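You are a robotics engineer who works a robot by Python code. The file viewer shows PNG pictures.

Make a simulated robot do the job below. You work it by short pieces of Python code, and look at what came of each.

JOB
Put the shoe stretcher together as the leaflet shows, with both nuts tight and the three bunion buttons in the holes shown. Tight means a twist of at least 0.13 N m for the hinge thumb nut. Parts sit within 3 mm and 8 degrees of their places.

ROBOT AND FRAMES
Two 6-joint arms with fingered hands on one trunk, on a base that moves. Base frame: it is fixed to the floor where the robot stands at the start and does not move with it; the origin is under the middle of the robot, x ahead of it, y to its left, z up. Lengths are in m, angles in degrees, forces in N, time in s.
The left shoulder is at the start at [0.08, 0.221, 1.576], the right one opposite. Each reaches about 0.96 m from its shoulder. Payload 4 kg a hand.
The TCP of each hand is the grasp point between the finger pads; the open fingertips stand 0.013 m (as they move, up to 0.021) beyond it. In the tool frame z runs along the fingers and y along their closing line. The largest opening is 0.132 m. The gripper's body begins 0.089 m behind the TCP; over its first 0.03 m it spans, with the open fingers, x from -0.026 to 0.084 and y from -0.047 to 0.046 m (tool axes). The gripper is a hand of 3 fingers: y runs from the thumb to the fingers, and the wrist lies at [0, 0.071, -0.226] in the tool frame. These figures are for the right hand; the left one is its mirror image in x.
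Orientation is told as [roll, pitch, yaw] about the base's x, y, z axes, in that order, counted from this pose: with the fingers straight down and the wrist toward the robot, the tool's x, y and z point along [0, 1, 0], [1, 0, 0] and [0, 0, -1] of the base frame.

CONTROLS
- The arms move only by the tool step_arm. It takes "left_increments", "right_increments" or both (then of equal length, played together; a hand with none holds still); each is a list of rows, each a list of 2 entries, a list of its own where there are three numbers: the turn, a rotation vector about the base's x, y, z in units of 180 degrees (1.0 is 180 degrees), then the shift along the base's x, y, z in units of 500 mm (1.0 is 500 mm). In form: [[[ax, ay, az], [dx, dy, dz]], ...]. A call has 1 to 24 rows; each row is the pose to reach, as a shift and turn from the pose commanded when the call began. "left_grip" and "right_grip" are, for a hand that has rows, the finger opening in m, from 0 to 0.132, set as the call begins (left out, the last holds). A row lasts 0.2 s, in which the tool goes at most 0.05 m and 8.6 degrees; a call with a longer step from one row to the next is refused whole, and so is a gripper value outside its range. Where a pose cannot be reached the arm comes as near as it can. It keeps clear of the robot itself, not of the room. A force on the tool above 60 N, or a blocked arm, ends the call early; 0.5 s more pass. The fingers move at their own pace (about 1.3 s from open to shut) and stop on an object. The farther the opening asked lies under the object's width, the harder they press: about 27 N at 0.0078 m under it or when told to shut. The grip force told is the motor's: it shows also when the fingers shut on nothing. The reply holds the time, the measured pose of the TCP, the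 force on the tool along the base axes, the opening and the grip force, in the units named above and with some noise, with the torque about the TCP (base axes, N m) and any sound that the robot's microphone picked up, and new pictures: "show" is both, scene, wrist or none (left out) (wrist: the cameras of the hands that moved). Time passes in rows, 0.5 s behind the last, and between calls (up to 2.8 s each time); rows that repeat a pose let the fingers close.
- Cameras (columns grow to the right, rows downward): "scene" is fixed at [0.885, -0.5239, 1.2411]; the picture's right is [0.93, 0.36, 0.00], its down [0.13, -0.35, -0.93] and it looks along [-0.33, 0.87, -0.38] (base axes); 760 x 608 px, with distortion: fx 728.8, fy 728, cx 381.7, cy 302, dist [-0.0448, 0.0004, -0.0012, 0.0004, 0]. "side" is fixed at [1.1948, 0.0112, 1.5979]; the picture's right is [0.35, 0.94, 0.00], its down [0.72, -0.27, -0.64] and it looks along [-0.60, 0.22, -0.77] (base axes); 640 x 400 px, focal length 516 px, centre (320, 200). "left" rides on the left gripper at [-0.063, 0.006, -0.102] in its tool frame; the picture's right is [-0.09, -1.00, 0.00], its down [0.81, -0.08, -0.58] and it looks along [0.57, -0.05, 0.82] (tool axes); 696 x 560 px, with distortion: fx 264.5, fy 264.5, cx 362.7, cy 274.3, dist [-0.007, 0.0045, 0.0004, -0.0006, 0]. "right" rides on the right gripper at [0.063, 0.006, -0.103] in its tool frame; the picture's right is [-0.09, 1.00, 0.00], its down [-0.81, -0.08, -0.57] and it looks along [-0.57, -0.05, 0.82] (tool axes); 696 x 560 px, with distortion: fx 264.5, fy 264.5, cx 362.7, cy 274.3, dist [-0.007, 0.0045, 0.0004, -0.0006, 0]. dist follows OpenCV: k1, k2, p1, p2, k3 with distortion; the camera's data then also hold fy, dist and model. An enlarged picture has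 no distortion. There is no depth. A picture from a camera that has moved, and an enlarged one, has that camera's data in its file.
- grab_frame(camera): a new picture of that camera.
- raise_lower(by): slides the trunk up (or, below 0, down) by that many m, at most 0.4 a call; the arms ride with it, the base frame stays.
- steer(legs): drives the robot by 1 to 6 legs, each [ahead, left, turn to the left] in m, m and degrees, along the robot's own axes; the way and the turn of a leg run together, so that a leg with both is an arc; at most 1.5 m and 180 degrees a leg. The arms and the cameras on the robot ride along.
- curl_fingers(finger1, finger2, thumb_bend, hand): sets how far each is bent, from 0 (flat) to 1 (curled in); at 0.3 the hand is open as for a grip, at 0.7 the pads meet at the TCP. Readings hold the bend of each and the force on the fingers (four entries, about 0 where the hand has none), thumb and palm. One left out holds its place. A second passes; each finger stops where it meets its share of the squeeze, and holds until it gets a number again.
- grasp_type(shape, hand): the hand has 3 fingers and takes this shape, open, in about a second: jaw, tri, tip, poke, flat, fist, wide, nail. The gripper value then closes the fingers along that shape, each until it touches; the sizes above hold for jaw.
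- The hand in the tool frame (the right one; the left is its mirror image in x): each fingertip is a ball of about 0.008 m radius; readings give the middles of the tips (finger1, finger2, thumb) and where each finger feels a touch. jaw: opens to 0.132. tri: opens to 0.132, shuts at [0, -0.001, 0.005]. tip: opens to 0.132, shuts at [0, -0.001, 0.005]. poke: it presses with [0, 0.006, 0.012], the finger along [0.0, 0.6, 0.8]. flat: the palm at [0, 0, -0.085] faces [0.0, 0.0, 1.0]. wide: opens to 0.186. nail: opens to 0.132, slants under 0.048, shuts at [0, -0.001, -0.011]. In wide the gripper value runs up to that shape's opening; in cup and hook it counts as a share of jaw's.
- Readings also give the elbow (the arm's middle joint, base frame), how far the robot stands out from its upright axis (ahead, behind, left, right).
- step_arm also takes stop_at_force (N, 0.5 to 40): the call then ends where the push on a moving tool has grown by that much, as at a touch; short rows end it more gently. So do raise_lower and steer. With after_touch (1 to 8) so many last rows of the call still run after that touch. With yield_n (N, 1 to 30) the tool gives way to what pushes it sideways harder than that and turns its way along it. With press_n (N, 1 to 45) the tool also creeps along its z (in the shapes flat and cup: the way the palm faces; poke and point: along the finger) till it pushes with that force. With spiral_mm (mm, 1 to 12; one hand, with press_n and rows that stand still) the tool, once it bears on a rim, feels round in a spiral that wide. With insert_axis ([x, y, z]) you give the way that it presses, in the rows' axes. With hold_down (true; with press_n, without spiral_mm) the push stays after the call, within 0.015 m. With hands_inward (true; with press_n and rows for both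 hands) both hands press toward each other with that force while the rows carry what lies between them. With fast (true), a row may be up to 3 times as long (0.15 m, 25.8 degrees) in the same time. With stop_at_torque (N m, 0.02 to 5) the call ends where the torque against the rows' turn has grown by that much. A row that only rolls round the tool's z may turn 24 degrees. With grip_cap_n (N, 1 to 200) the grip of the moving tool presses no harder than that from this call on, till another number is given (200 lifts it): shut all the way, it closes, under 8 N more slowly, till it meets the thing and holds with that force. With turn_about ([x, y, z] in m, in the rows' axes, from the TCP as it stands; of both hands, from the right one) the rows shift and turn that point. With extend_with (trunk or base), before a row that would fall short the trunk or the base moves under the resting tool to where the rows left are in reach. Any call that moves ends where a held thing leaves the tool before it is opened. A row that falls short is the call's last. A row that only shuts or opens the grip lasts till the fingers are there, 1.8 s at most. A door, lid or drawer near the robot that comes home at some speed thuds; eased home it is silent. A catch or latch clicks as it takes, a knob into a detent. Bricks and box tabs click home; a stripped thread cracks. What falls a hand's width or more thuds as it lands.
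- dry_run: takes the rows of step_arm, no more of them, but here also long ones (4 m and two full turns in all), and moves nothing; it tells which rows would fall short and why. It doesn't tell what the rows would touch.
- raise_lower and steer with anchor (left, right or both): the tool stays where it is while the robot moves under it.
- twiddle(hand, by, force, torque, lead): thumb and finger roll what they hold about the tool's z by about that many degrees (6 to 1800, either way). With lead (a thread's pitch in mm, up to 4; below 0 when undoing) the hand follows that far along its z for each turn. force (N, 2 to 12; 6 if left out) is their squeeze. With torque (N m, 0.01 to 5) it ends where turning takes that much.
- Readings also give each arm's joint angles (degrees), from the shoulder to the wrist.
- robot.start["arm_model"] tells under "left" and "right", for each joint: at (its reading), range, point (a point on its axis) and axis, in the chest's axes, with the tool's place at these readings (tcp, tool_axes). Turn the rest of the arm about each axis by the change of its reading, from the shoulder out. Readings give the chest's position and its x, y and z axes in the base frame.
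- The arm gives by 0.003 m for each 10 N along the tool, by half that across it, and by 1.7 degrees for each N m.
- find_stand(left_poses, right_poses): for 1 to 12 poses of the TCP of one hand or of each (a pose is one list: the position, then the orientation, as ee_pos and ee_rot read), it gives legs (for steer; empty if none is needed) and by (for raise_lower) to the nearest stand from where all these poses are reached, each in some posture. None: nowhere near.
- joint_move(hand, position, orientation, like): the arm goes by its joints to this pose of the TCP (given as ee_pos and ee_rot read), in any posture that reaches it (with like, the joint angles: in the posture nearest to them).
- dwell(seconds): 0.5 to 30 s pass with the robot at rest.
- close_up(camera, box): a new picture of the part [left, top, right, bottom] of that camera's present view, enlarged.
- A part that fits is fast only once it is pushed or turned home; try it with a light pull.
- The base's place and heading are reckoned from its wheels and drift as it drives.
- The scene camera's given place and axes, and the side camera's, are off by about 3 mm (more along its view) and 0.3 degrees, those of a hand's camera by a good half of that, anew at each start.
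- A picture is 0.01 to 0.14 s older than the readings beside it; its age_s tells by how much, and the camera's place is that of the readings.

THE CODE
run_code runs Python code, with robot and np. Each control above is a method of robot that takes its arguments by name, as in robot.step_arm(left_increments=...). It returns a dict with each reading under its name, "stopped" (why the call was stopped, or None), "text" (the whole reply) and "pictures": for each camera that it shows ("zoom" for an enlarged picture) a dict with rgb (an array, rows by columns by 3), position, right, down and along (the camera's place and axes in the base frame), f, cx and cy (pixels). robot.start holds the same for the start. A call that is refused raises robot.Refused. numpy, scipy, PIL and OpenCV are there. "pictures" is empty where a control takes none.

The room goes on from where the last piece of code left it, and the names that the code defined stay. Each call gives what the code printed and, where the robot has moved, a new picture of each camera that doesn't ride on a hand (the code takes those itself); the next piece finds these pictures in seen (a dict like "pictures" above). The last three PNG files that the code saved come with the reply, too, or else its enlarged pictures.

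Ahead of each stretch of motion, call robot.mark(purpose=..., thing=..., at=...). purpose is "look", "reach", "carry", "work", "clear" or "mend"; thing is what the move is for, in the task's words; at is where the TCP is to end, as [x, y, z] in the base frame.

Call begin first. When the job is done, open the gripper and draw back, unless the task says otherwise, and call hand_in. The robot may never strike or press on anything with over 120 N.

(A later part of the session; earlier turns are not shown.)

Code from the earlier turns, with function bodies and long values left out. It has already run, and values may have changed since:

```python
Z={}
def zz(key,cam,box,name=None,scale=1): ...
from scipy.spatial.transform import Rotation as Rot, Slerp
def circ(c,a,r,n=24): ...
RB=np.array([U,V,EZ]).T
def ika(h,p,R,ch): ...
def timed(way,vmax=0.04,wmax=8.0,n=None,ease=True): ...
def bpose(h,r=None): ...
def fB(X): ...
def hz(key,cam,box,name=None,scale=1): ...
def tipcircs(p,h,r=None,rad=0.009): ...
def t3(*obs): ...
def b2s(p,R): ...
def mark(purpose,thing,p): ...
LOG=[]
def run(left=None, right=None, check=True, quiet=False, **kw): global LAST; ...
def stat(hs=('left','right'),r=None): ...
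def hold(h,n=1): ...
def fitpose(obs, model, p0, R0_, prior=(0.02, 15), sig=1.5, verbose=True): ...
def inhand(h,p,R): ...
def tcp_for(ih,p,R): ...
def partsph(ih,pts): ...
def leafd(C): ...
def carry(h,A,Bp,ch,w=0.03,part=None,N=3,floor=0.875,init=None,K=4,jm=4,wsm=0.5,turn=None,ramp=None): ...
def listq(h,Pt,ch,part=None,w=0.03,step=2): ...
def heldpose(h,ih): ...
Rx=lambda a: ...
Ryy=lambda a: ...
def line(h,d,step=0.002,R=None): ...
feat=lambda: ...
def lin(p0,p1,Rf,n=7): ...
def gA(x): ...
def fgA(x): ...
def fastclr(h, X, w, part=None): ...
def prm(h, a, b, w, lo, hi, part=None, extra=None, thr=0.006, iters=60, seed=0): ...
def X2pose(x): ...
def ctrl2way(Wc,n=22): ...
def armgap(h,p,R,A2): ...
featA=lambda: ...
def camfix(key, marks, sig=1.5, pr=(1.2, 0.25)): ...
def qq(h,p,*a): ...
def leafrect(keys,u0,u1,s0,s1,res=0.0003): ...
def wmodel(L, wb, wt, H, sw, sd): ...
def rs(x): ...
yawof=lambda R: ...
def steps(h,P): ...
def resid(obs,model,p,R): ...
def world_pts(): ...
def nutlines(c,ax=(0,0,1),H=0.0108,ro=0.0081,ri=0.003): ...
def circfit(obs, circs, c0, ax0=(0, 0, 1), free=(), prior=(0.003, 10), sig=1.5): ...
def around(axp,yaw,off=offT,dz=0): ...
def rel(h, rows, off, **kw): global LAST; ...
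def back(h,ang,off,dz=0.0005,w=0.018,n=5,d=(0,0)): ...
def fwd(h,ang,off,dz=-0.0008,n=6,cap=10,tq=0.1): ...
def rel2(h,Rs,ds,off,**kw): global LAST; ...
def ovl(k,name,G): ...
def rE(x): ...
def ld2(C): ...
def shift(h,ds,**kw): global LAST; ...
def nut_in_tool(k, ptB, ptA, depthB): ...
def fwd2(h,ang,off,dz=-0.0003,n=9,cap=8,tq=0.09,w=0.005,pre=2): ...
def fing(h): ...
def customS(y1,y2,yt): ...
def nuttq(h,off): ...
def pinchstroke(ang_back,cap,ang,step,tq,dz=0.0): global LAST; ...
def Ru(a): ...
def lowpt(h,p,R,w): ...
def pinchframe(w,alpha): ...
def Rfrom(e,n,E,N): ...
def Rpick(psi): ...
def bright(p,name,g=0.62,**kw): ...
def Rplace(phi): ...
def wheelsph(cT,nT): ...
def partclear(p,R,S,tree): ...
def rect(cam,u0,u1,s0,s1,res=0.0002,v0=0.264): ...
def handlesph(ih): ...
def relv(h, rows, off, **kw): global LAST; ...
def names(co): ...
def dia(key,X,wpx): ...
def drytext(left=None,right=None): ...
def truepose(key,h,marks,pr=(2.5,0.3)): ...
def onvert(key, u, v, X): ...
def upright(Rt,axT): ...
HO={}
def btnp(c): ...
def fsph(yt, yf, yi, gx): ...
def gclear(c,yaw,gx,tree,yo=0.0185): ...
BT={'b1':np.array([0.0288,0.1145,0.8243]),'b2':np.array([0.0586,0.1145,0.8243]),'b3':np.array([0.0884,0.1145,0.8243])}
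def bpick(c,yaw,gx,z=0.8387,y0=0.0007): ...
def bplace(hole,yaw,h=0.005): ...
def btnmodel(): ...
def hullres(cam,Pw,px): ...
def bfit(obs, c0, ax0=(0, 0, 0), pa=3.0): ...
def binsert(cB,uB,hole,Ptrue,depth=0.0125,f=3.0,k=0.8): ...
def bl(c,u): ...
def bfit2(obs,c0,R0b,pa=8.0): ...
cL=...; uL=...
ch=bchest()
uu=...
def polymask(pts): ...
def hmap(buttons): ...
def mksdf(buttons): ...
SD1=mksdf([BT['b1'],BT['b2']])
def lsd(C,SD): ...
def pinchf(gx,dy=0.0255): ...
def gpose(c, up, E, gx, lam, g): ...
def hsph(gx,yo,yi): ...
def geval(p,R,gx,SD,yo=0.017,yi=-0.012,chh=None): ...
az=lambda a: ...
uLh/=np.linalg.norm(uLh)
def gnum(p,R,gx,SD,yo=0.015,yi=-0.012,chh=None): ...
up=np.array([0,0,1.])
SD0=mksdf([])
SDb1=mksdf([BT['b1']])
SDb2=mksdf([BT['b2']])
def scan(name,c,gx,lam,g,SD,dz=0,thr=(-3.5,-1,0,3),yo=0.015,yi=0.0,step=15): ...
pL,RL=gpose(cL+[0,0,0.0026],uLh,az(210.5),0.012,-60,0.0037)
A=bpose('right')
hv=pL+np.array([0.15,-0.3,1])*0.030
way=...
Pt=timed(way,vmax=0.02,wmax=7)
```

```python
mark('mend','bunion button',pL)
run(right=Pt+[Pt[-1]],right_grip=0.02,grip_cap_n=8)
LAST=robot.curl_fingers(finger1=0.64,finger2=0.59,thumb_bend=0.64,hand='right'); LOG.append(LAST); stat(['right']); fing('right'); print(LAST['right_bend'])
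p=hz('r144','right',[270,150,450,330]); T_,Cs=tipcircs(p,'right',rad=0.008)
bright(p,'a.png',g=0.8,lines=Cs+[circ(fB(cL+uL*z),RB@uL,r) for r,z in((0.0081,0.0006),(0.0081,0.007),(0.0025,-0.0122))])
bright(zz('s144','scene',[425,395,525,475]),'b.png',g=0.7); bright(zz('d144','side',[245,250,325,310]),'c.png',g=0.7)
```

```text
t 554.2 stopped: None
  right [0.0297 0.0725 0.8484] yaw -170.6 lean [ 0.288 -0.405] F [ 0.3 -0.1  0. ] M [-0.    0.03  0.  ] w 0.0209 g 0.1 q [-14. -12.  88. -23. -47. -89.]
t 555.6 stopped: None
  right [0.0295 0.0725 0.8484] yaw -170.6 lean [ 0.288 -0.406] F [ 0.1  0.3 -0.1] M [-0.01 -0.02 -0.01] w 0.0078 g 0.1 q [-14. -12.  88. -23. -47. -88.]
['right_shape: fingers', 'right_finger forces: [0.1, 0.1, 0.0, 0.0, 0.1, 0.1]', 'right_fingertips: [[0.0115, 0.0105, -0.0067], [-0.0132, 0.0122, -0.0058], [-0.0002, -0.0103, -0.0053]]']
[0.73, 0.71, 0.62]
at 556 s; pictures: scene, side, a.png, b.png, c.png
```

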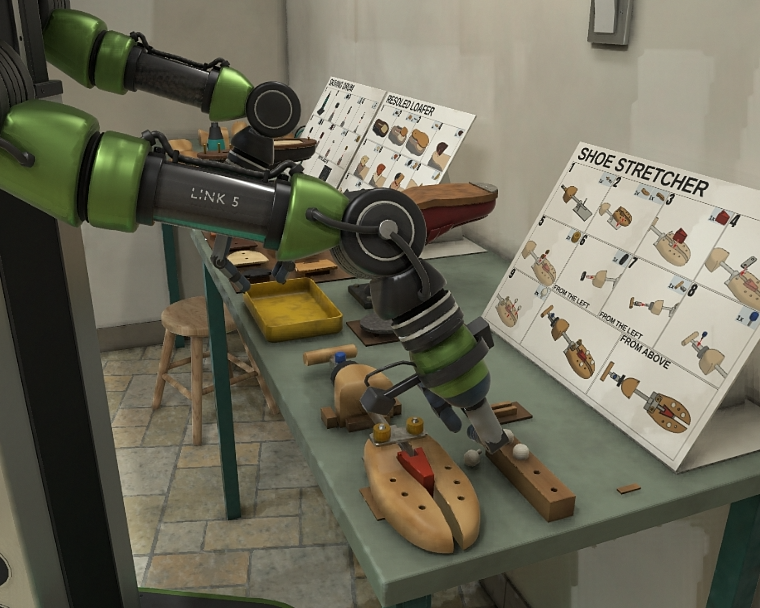

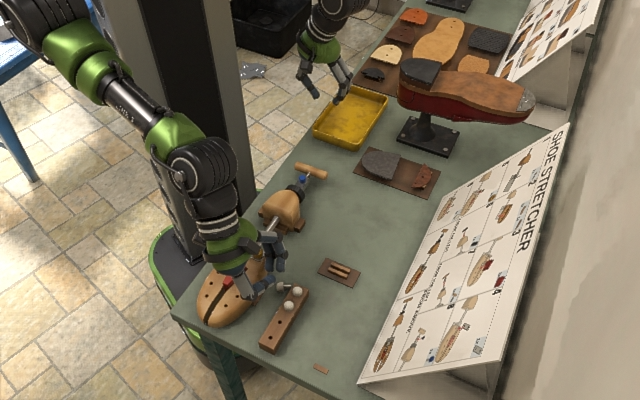

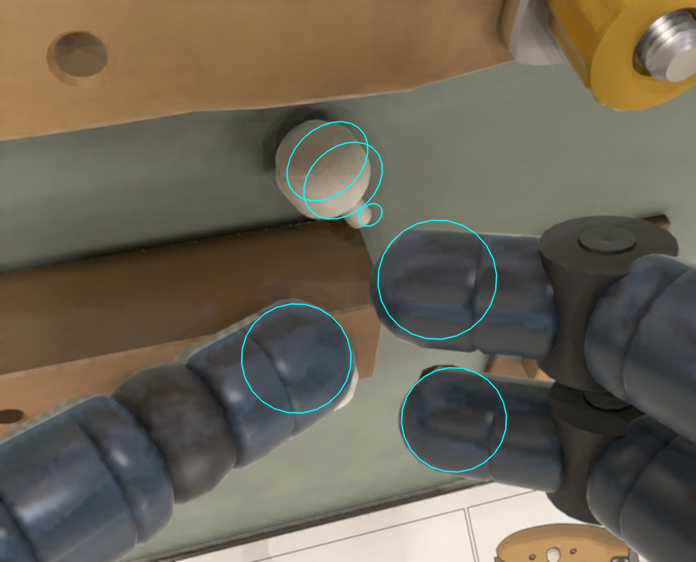

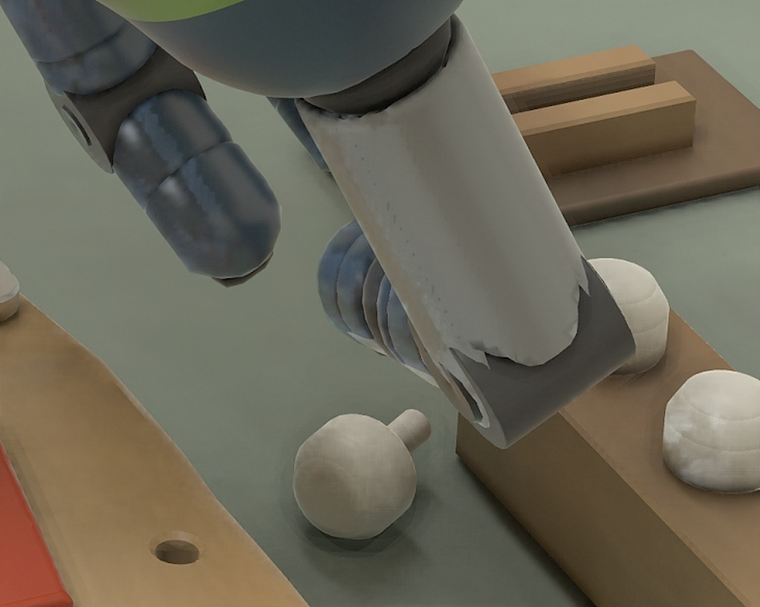

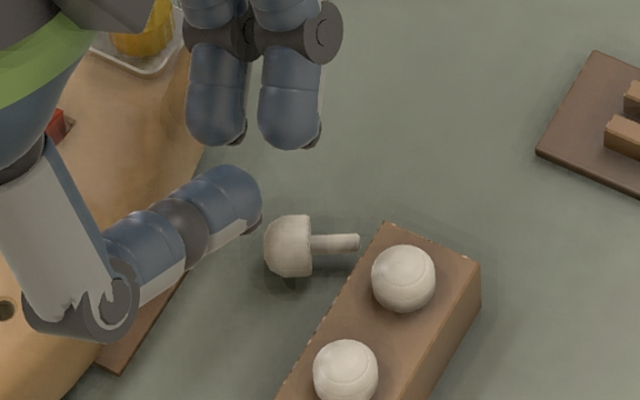

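```python
shift('right',[(-0.0005,0.001,-0.001),(-0.001,0.002,-0.002),(-0.0015,0.003,-0.003),(-0.0015,0.003,-0.004),(-0.0015,0.003,-0.005)]); fing('right'); print(LAST['right_bend'])
```

```text
t 557.2 stopped: None
  right [0.0286 0.0739 0.8435] yaw -170.6 lean [ 0.288 -0.406] F [ 0.6  0.7 -0.1] M [-0.01 -0.01  0.02] w 0.0174 g 0.1 q [-15. -11.  86. -24. -46. -88.]
['right_shape: fingers', 'right_finger forces: [0.0, 0.0, 0.0, 0.1, 0.1, 0.0]', 'right_fingertips: [[0.0121, 0.0111, 0.0001], [-0.0123, 0.0206, 0.0016], [0.0004, -0.0192, 0.0038]]']
[0.7, 0.63, 0.65]
at 557 s; pictures: scene, side
```

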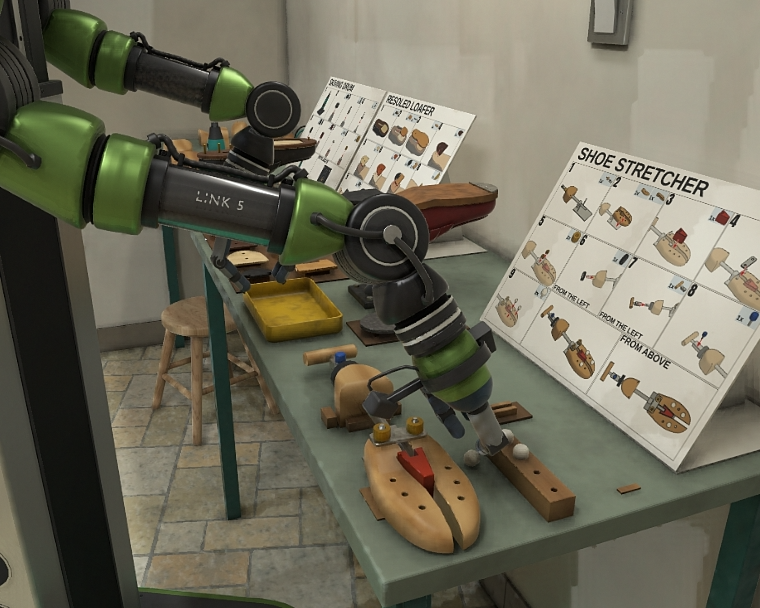

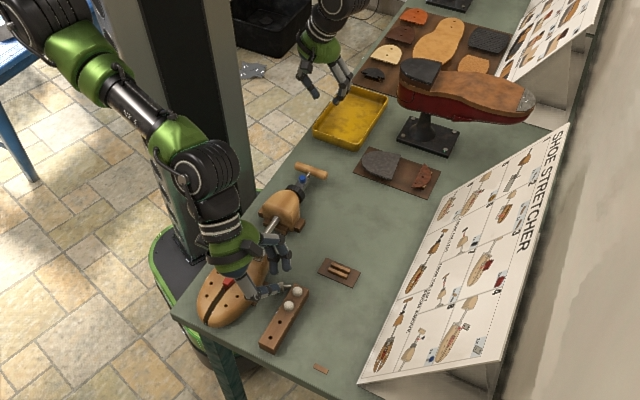

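```python
P,R=bpose('right'); tgt=pL+np.array([0.1,-0.28,1])*0.013; d=tgt-P; print(d)
shift('right',[d*t for t in(0.1,0.25,0.45,0.65,0.85,1,1)]); fing('right'); print(LAST['right_bend'])
p=hz('r145','right',[290,170,430,310]); T_,Cs=tipcircs(p,'right',rad=0.008)
bright(p,'a.png',g=0.8,lines=Cs+[circ(fB(cL+uL*z),RB@uL,r) for r,z in((0.0081,0.0006),(0.0081,0.007),(0.0025,-0.0122))])
bright(zz('s145','scene',[435,415,515,479]),'b.png',g=0.7); bright(zz('d145','side',[255,262,311,304]),'c.png',g=0.7)
```

```text
[-0.0034  0.0054 -0.013 ]
t 558.8 stopped: None
  right [0.0256 0.0805 0.8302] yaw -170.6 lean [ 0.288 -0.406] F [-0.1 -0.1  0.6] M [-0.04  0.03  0.01] w 0.0232 g 0.0 q [-16. -10.  82. -25. -45. -85.]
['right_shape: fingers', 'right_finger forces: [0.0, 0.0, 0.2, 0.0, 0.0, 0.0]', 'right_fingertips: [[0.0127, 0.0183, 0.0055], [-0.0118, 0.0259, 0.005], [0.0004, -0.0192, 0.0038]]']
[0.64, 0.59, 0.65]
at 559 s; pictures: scene, side, a.png, b.png, c.png
```

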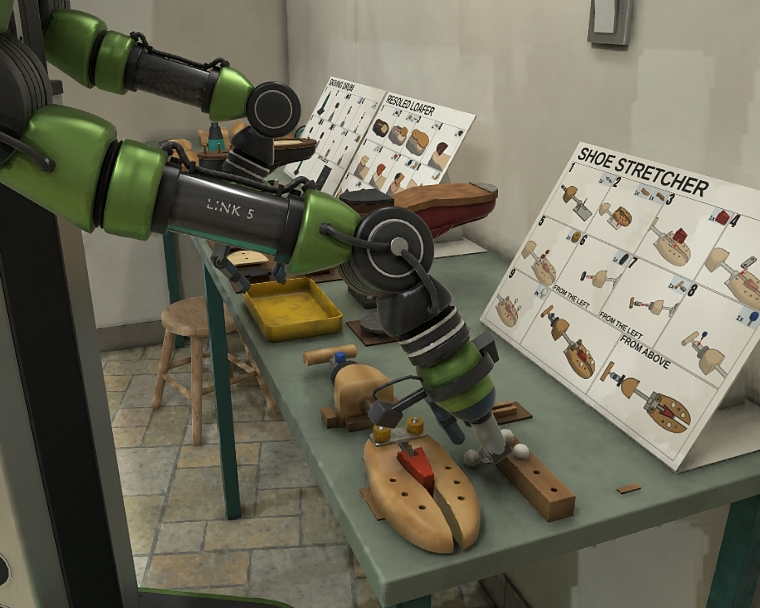

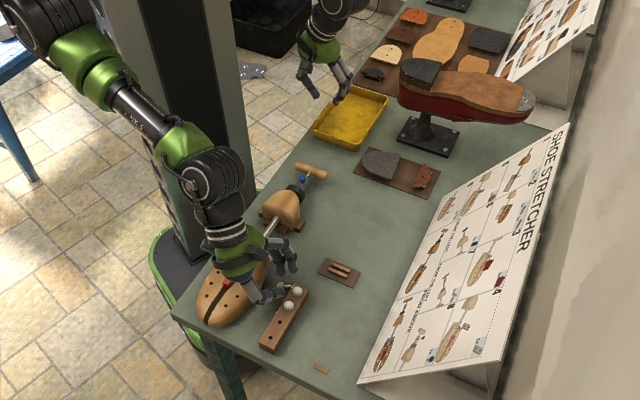

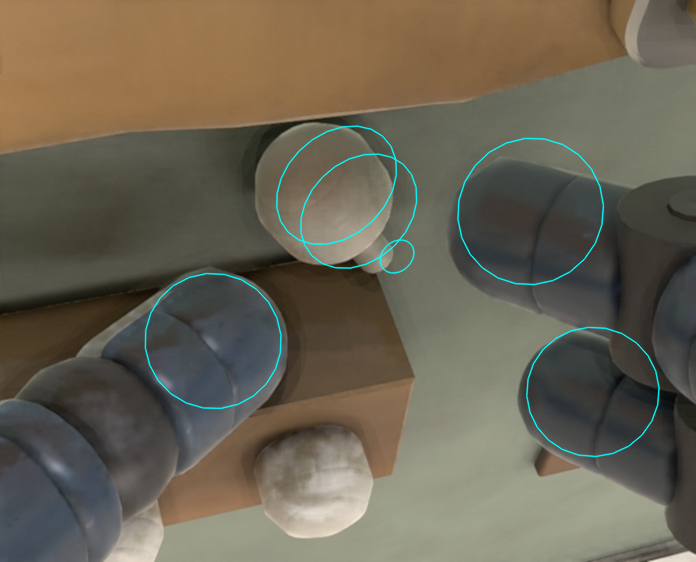

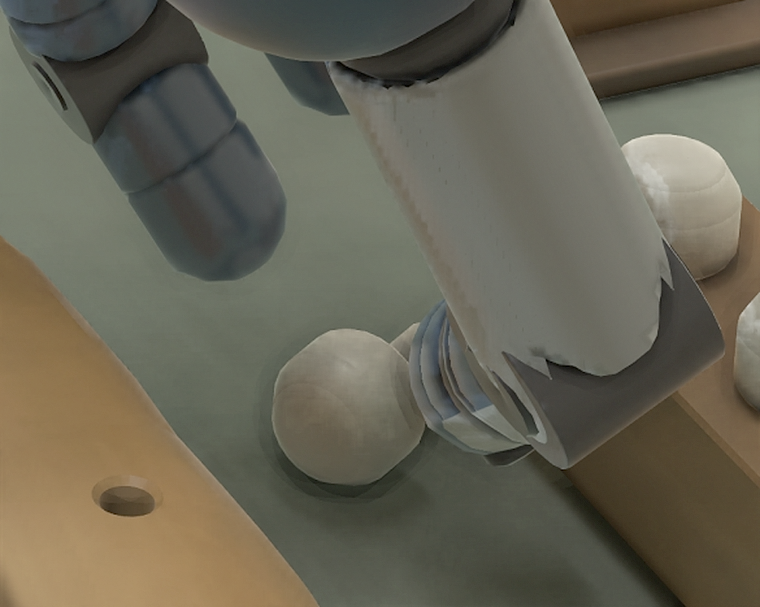

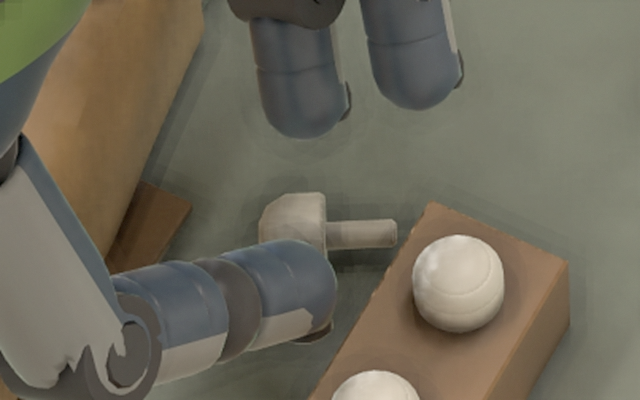

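```python
Pt_=truepose('r145','right',[(cL+uL*0.0052,325,193),(np.array([0.0288,0.1145,0.8295]),314,481),(np.array([0.0144,0.1004,0.8243]),412,378),(cL-uL*0.0122,374,256)])
f1=t3(('s145',217,213),('d145',303,96),('r145',522,232)); th=t3(('d145',288,290),('r145',212,343)); print(f1,th,t3(('s145',217,213),('d145',303,96)))
P,R=bpose('right'); print([(Pt_+R@np.array(t)).round(4) for t in LAST['right_fingertips']])
# at contact both tips move about 4 mm inward along tool y
f1c=f1[0]-R[:,1]*0.0040; thc=th[0]+R[:,1]*0.0045
mid=(f1c+thc)/2; tg=cL+uL*0.0037; print('mid',mid.round(4),'target',tg.round(4),(tg-mid).round(4),'axial f1/th',((f1c-cL)@uL).round(4),((thc-cL)@uL).round(4),'dz',(f1c-thc)[2].round(4))
```

```text
shot [ 1.65  0.23 -1.88 -0.    0.31  0.  ] res 2.9
true - read [-0.0018 -0.0017  0.0017]
(array([0.0057, 0.0703, 0.8257]), [0.5, 0.2, 0.6]) (array([0.0406, 0.0862, 0.8221]), [0.3, 0.3]) (array([0.006 , 0.0702, 0.8255]), [0.2, 0.2])
[array([0.0052, 0.0668, 0.8261]), array([-0.0029,  0.0874,  0.839 ]), array([0.0411, 0.0831, 0.8238])]
mid [0.0229 0.0782 0.8239] target [0.0229 0.0793 0.8086] [-0.      0.0011 -0.0154] axial f1/th 0.0043 0.0053 dz 0.0015
at 559 s; pictures: none, as the robot has not moved
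```

```python
axr=np.cross([0,0,1.],az(210.5))
rows=[(axr*2.5*min(1,t*2),(0,0.0011*min(1,t*2),-0.013*t)) for t in(0.25,0.5,0.7,0.85,1.0)]
relv('right',rows,(0,-0.019,0.004),stop_at_force=2.5); fing('right')
bright(hz('r146','right',[290,190,430,310]),'a.png',g=0.8)
bright(zz('s146','scene',[435,415,515,479]),'b.png',g=0.7); bright(zz('d146','side',[255,262,311,304]),'c.png',g=0.7)
P,R=bpose('right'); print([(P+R@np.array(t)).round(4) for t in LAST['right_fingertips']])
```

```text
t 560.5 stopped: stopped in row 5 (right hand): the force on the tool changed by as much as was asked; the commanded pose now lies on the row's line, as far along as the tool got
  right [0.0253 0.0804 0.819 ] yaw -170.4 lean [ 0.262 -0.424] F [-0.4 -0.9  0.3] M [-0.01  0.02  0.01] w 0.025 g 0.1 q [-17.  -9.  80. -29. -42. -81.]
  > stopped in row 5 (right hand): the force on the tool changed by as much as was asked; the commanded pose now lies on the row's line, as far along as the tool got
['right_shape: fingers', 'right_finger forces: [0.0, 0.0, 0.0, 0.0, 0.1, 0.1]', 'right_fingertips: [[0.0127, 0.0183, 0.0055], [-0.0118, 0.0259, 0.005], [0.0, -0.0201, 0.0036]]']
[array([0.0069, 0.0684, 0.8124]), array([-0.0016,  0.0888,  0.8255]), array([0.0437, 0.0852, 0.8116])]
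at 561 s; pictures: scene, side, a.png, b.png, c.png
```

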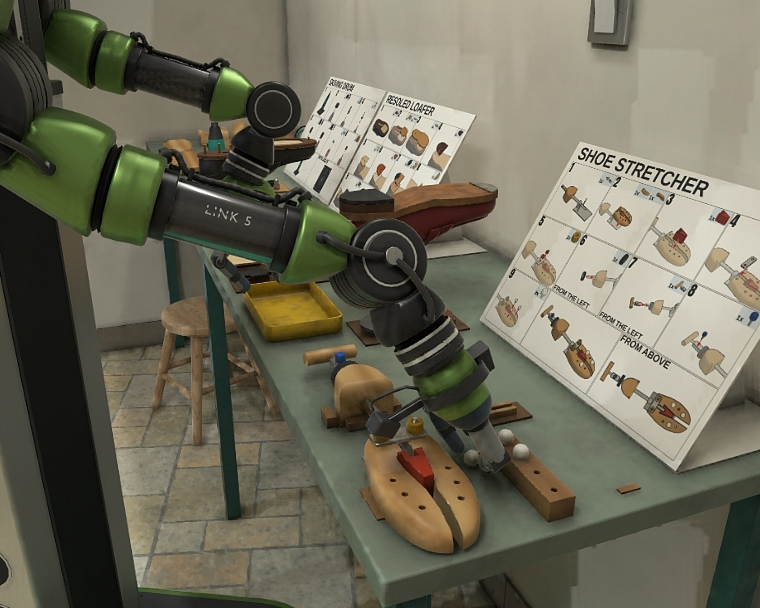

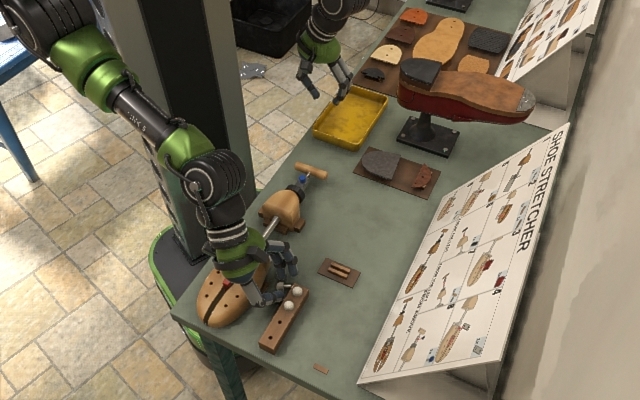

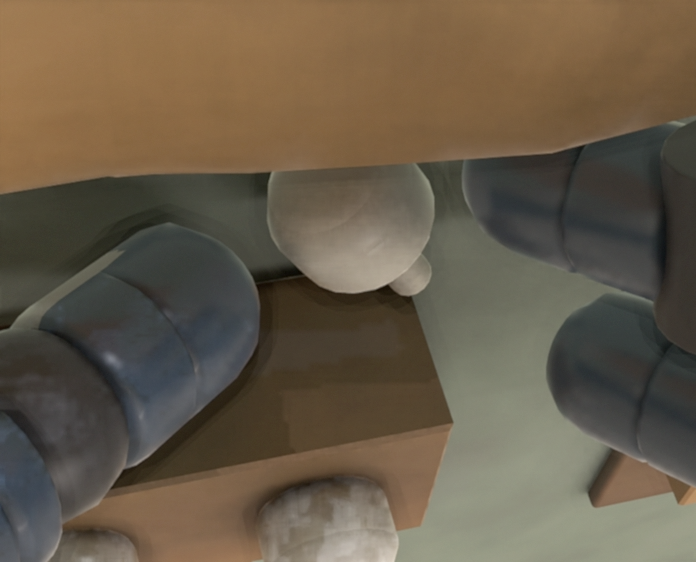

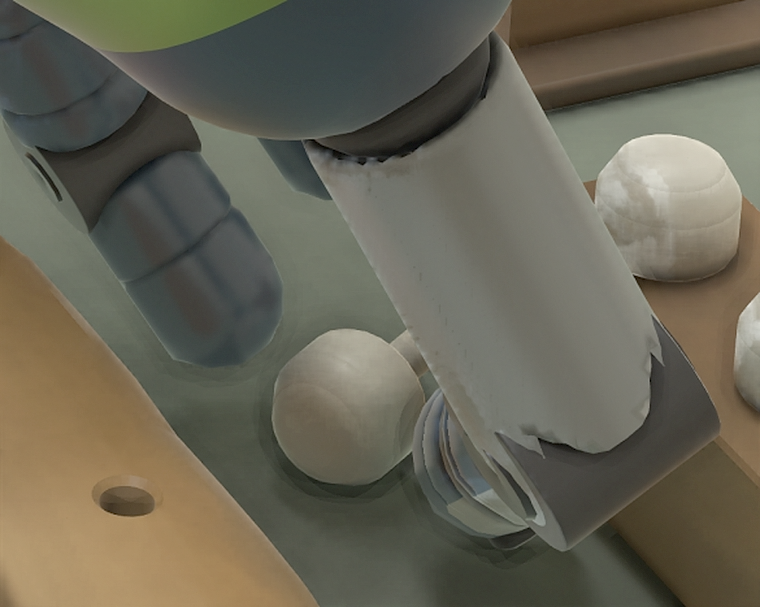

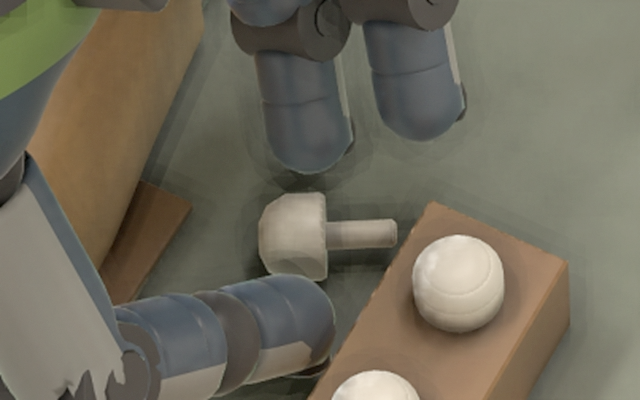

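```python
print(t3(('s146',215,298),('d146',307,132)))
shift('right',[(-0.0005,0.0007,0.0)],grip_cap_n=9)
LAST=robot.curl_fingers(finger1=0.8,thumb_bend=0.8,hand='right'); LOG.append(LAST); stat(['right']); fing('right'); print(LAST['right_bend'])
bright(hz('r147','right',[290,190,430,310]),'a.png',g=0.8)
bright(zz('s147','scene',[435,415,515,479]),'b.png',g=0.7); bright(zz('d147','side',[255,262,311,304]),'c.png',g=0.7)
```

```text
(array([0.0065, 0.0706, 0.8144]), [0.1, 0.1])
t 561.5 stopped: None
  right [0.0241 0.0819 0.8193] yaw -170.4 lean [ 0.262 -0.424] F [-0.1 -0.   0. ] M [-0.02  0.01 -0.02] w 0.0232 g 0.0 q [-17.  -9.  80. -29. -42. -81.]
t 562.6 stopped: None
  right [0.0258 0.0817 0.8194] yaw -170.4 lean [ 0.262 -0.424] F [0.  0.8 1.6] M [-0.04 -0.01 -0.02] w 0.0078 g 6.1 q [-17.  -9.  80. -29. -42. -81.]
['right_shape: fingers', 'right_finger forces: [5.5, 0.0, 0.0, 0.0, 6.5, 0.0]', 'right_fingertips: [[0.0112, 0.0144, 0.0046], [-0.0118, 0.0259, 0.005], [0.0002, -0.0059, 0.0]]', 'right_touch: [[0.0114, 0.0094, 0.0061], -, [0.0047, -0.0053, 0.0081]]']
[0.67, 0.59, 0.68]
at 563 s; pictures: scene, side, a.png, b.png, c.png
```

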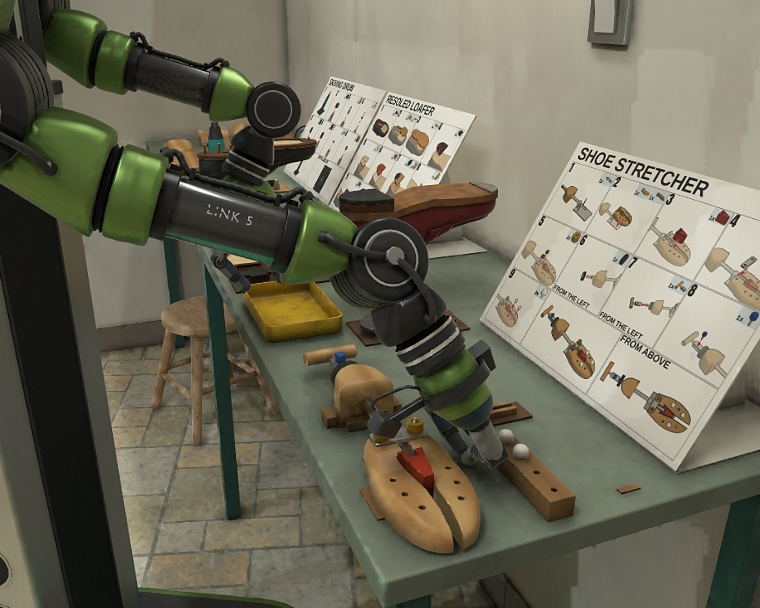

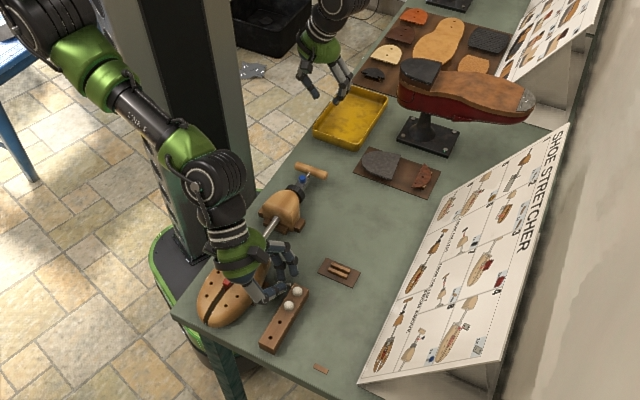

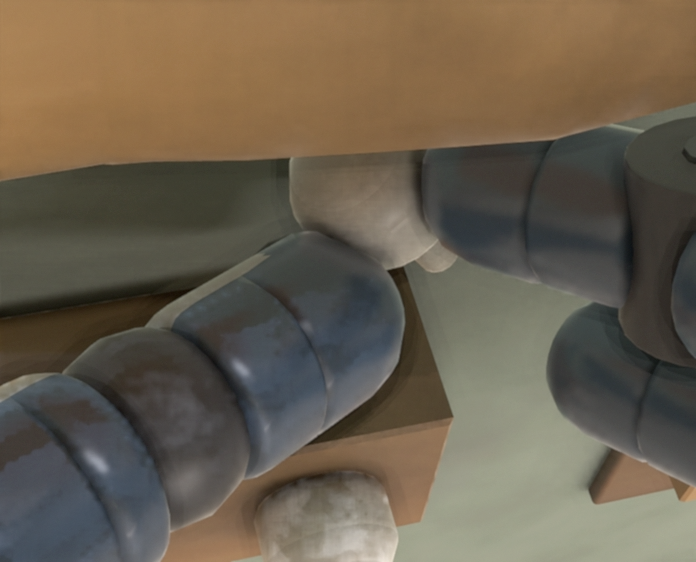

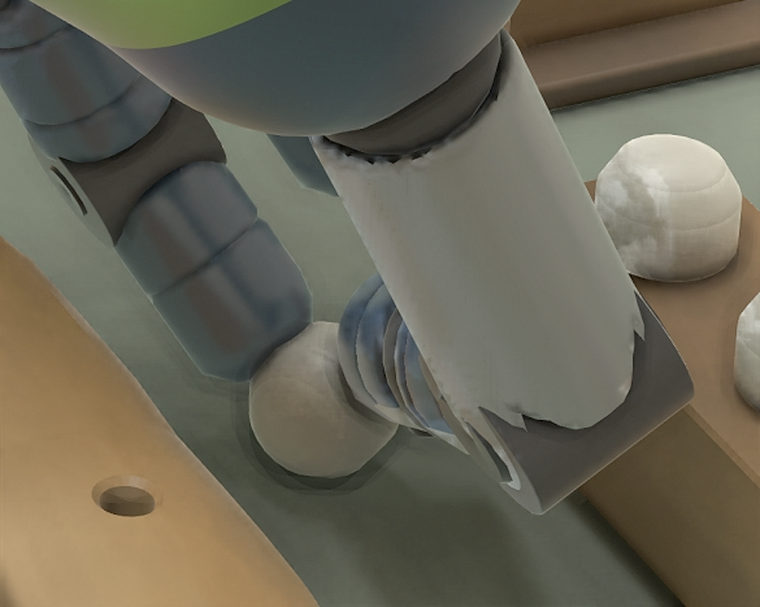

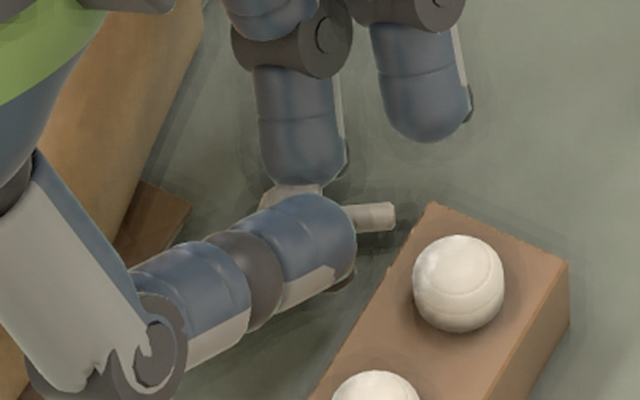

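```python
x0=np.cross([0,0,1.],uL); x0/=np.linalg.norm(x0)
c2_,u2_=bfit2([('s147','head',[(249,410),(262,368),(320,322),(275,459),(322,477),(370,458),(397,428)]),('d147','head',[(262,200),(275,186),(318,184)]),('d147','stem',[(350,205),(388,202),(395,215),(388,230),(360,232)])],cL+[-0.002,-0.001,0],np.array([x0,np.cross(uL,x0),uL]).T)
Pt_=truepose('r147','right',[(np.array([0.0288,0.1145,0.8295]),326,538),(np.array([0.0144,0.1004,0.8243]),452,417),(c2_-u2_*0.0122,437,251)])
P,R=bpose('right'); e_=np.cross(u2_,[0,0,1.]); e_/=np.linalg.norm(e_)
for nm,t in(('f1 touch',LAST['right_touch'][0]),('th touch',LAST['right_touch'][2]),('f1 ball',LAST['right_fingertips'][0]),('th ball',LAST['right_fingertips'][2])):
    X=Pt_+R@np.array(t)-c2_; print(nm,'across %.1f up %.1f axial %.1f'%(1e3*X@e_,1e3*X[2],1e3*X@u2_))
print(t3(('s147',248,315),('d147',302,145)))
```

```text
base [0.0187 0.0805 0.8083] up [ 0.603 -0.791  0.104] tip [0.011  0.0907 0.807 ] sd [0.2  0.19 0.33 3.18 2.02] res 3.2
shot [ 1.99 -0.4  -4.48  0.15  0.23  0.19] res 4.1
true - read [-0.0017 -0.0045  0.0021]
f1 touch across 11.2 up 4.8 axial 7.5
th touch across -4.9 up 3.0 axial 8.0
f1 ball across 15.5 up 7.2 axial 6.1
th ball across -7.3 up 11.9 axial 9.9
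(array([0.0104, 0.0719, 0.8149]), [0.8, 0.8])
at 563 s; pictures: none, as the robot has not moved
```

```python
import inspect
p=zz('s_a','scene',[435,415,515,479]); bright(p,'a.png')
p=zz('d_a','side',[255,262,311,304]); bright(p,'b.png')
hz('r_a','right',[300,200,420,340]); bright(Z['r_a'],'c.png')
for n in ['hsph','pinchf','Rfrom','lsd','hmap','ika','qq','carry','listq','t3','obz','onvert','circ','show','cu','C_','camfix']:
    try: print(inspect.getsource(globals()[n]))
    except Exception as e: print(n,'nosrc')
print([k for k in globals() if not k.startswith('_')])
```

```text
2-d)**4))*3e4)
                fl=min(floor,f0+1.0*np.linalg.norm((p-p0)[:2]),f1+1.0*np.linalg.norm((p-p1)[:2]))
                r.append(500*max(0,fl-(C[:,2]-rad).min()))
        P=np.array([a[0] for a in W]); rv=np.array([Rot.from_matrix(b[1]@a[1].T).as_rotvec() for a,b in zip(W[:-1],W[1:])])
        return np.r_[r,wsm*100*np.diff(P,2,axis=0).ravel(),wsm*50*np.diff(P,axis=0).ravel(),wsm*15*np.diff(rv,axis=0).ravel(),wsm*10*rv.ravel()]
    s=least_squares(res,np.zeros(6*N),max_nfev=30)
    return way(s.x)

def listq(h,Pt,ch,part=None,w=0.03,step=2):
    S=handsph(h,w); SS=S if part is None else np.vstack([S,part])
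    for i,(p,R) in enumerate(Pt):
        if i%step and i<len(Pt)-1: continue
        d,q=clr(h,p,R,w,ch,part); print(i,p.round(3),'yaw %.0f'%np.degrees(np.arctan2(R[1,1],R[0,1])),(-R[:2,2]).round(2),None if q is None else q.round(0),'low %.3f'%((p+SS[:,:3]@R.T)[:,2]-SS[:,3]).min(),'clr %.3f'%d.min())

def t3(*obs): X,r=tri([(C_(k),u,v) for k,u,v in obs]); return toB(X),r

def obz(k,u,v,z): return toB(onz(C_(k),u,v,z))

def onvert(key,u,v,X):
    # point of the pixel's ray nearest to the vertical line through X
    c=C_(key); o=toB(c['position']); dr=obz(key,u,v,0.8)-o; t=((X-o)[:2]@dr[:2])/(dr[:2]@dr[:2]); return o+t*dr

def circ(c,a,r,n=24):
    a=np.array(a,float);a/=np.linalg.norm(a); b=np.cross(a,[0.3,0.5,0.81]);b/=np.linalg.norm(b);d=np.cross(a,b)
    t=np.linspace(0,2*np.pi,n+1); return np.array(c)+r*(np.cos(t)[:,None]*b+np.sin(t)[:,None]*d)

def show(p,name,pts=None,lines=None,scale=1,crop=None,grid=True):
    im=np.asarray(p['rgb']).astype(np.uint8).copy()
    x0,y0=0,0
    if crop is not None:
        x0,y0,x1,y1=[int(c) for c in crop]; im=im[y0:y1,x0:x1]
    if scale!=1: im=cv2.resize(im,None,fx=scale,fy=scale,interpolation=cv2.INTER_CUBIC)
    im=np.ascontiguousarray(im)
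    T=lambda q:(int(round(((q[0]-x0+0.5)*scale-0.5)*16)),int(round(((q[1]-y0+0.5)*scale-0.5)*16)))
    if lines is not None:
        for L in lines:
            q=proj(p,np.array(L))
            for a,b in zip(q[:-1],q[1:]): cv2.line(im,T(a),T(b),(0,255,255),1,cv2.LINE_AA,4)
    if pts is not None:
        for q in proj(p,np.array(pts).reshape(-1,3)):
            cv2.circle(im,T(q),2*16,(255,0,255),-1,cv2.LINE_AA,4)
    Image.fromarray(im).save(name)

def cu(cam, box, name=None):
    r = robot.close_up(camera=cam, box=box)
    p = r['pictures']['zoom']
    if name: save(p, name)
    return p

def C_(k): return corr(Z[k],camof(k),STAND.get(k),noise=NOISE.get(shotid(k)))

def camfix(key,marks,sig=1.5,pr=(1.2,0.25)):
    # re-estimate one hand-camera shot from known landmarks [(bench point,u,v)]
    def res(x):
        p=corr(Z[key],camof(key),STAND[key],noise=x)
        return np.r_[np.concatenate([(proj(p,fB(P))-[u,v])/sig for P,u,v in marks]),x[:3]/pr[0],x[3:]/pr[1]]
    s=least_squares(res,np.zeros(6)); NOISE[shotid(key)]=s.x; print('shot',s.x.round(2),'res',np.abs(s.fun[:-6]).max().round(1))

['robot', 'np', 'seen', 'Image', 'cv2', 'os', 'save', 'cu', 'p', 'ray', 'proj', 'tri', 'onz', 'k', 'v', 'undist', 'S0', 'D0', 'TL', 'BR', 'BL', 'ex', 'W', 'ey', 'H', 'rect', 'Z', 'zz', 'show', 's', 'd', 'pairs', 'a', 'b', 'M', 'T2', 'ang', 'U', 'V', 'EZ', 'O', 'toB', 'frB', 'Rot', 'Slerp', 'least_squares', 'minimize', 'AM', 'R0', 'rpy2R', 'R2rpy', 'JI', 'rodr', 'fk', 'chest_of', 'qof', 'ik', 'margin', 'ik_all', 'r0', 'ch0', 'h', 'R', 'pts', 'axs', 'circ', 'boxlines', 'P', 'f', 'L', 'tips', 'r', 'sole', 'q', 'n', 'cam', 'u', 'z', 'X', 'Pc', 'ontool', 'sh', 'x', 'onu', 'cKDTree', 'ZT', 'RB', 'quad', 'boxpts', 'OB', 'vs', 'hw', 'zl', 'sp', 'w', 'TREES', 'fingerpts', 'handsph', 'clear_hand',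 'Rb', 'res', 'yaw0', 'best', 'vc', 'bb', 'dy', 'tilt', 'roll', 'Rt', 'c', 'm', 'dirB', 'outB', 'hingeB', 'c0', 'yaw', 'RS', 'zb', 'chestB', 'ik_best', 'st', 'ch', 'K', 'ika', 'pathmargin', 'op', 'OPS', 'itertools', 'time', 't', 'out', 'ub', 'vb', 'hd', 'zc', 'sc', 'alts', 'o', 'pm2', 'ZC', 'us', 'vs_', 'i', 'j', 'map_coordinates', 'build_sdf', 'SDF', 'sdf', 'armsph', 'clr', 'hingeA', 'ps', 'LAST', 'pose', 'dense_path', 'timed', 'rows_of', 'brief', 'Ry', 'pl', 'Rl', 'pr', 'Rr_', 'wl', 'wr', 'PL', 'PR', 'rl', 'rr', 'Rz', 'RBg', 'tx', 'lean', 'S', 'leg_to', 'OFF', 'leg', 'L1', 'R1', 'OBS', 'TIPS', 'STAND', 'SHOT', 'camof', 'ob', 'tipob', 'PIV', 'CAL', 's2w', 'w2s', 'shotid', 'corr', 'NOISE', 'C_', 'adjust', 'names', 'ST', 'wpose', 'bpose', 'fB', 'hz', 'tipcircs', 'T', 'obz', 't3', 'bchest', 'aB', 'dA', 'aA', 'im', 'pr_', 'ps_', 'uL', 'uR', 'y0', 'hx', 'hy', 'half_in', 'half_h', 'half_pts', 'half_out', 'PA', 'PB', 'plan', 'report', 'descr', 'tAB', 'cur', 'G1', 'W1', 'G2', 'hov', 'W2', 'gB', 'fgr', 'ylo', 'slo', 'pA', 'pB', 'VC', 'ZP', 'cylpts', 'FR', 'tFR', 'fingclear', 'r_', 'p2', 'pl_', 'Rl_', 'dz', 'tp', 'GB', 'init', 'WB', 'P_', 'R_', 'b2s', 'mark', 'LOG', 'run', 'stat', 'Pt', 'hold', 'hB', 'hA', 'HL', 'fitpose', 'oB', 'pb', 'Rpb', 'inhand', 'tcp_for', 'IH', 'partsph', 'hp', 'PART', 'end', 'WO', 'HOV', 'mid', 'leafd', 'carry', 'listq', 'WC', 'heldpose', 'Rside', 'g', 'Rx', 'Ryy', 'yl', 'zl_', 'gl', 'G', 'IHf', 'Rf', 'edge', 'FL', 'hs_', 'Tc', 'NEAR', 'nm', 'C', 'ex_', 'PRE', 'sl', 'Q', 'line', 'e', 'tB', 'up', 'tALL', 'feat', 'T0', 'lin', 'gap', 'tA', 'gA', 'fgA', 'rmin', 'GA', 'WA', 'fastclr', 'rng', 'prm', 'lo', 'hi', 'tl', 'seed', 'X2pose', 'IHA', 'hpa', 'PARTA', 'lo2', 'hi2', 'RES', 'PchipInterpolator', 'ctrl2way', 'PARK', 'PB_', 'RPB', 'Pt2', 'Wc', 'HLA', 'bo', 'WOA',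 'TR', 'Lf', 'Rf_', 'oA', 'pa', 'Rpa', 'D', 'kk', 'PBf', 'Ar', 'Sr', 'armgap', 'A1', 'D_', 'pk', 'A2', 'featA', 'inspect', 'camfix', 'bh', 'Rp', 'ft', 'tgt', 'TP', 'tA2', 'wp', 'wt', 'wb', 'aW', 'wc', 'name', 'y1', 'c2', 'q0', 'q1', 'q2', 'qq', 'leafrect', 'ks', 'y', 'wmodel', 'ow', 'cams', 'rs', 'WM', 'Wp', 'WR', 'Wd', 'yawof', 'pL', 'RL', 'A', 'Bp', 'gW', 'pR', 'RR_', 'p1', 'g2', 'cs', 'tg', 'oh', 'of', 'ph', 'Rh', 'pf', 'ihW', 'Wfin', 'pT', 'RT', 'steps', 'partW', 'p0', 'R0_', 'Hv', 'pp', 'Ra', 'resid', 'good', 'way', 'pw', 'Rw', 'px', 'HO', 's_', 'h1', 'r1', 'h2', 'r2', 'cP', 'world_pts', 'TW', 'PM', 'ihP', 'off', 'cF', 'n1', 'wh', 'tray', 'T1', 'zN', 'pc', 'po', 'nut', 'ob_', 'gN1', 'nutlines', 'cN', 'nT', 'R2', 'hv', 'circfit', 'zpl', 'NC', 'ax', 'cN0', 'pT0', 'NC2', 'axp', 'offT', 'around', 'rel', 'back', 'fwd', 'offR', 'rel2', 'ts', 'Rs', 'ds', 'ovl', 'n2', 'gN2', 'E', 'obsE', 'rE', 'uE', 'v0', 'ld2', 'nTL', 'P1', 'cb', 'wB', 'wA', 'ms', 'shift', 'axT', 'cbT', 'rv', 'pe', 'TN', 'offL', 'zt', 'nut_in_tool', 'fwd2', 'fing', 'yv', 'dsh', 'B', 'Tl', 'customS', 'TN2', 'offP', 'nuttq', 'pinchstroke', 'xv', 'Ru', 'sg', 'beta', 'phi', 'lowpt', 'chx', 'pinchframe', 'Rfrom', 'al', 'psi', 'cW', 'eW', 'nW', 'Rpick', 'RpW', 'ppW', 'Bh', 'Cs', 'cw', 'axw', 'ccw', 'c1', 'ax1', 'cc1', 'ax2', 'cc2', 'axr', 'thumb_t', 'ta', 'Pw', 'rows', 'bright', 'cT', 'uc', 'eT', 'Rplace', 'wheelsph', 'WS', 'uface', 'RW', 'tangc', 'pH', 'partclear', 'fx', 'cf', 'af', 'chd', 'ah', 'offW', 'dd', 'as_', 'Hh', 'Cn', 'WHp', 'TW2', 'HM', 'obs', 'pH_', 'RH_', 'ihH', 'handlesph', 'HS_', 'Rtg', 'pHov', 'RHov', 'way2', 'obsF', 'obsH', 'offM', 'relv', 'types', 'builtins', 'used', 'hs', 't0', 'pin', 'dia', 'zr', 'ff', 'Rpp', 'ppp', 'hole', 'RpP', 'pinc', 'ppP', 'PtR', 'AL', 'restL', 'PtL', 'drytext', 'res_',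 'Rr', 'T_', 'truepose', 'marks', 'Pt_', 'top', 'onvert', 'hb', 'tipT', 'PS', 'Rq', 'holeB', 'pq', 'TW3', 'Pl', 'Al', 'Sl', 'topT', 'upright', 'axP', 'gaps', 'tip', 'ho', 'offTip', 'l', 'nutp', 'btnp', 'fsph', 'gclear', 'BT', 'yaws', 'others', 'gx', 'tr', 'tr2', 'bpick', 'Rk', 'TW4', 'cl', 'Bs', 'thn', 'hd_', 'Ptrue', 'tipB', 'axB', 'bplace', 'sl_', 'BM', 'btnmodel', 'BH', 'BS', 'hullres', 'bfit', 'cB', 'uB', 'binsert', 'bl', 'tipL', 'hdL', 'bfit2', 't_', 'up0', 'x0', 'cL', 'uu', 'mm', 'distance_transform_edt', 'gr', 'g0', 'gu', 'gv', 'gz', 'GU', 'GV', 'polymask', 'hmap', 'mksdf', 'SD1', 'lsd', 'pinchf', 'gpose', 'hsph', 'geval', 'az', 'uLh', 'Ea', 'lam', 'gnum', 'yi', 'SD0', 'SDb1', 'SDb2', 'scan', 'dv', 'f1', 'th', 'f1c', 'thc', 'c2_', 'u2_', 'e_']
at 563 s; pictures: a.png, b.png, c.png
```

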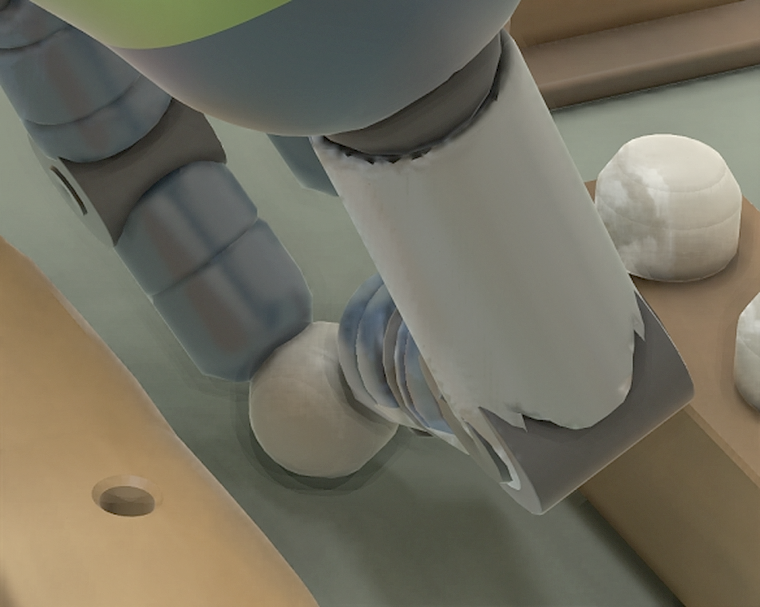

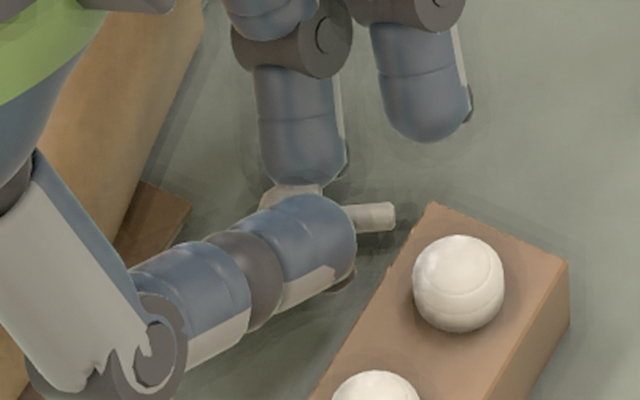

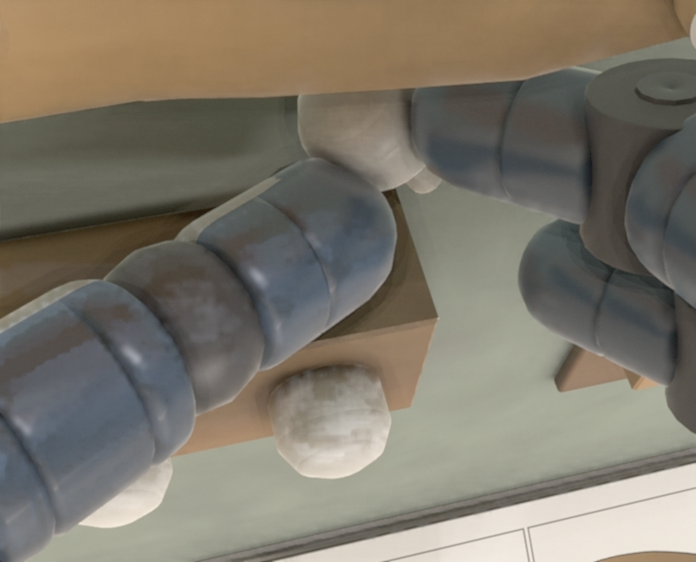

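```python
P,R=bpose('right'); print(P,R.round(3))
for t in LAST['right_fingertips']: print((P+R@np.array(t)).round(4))
print(LAST['right_touch'])
print(cL,uu,c2_,u2_)
```

```text
[0.0258 0.0817 0.8194] [[ 0.051 -0.964 -0.262]
 [-0.891 -0.162  0.424]
 [-0.451  0.211 -0.867]]
[0.0113 0.0713 0.8134]
[-0.001   0.0901  0.8259]
[0.0315 0.0825 0.8181]
[[0.0114, 0.0094, 0.0061], None, [0.0047, -0.0053, 0.0081]]
[0.021  0.0825 0.8085] 0.105 [0.0187 0.0805 0.8083] [ 0.6029 -0.7911  0.1037]
at 563 s; pictures: none, as the robot has not moved
```

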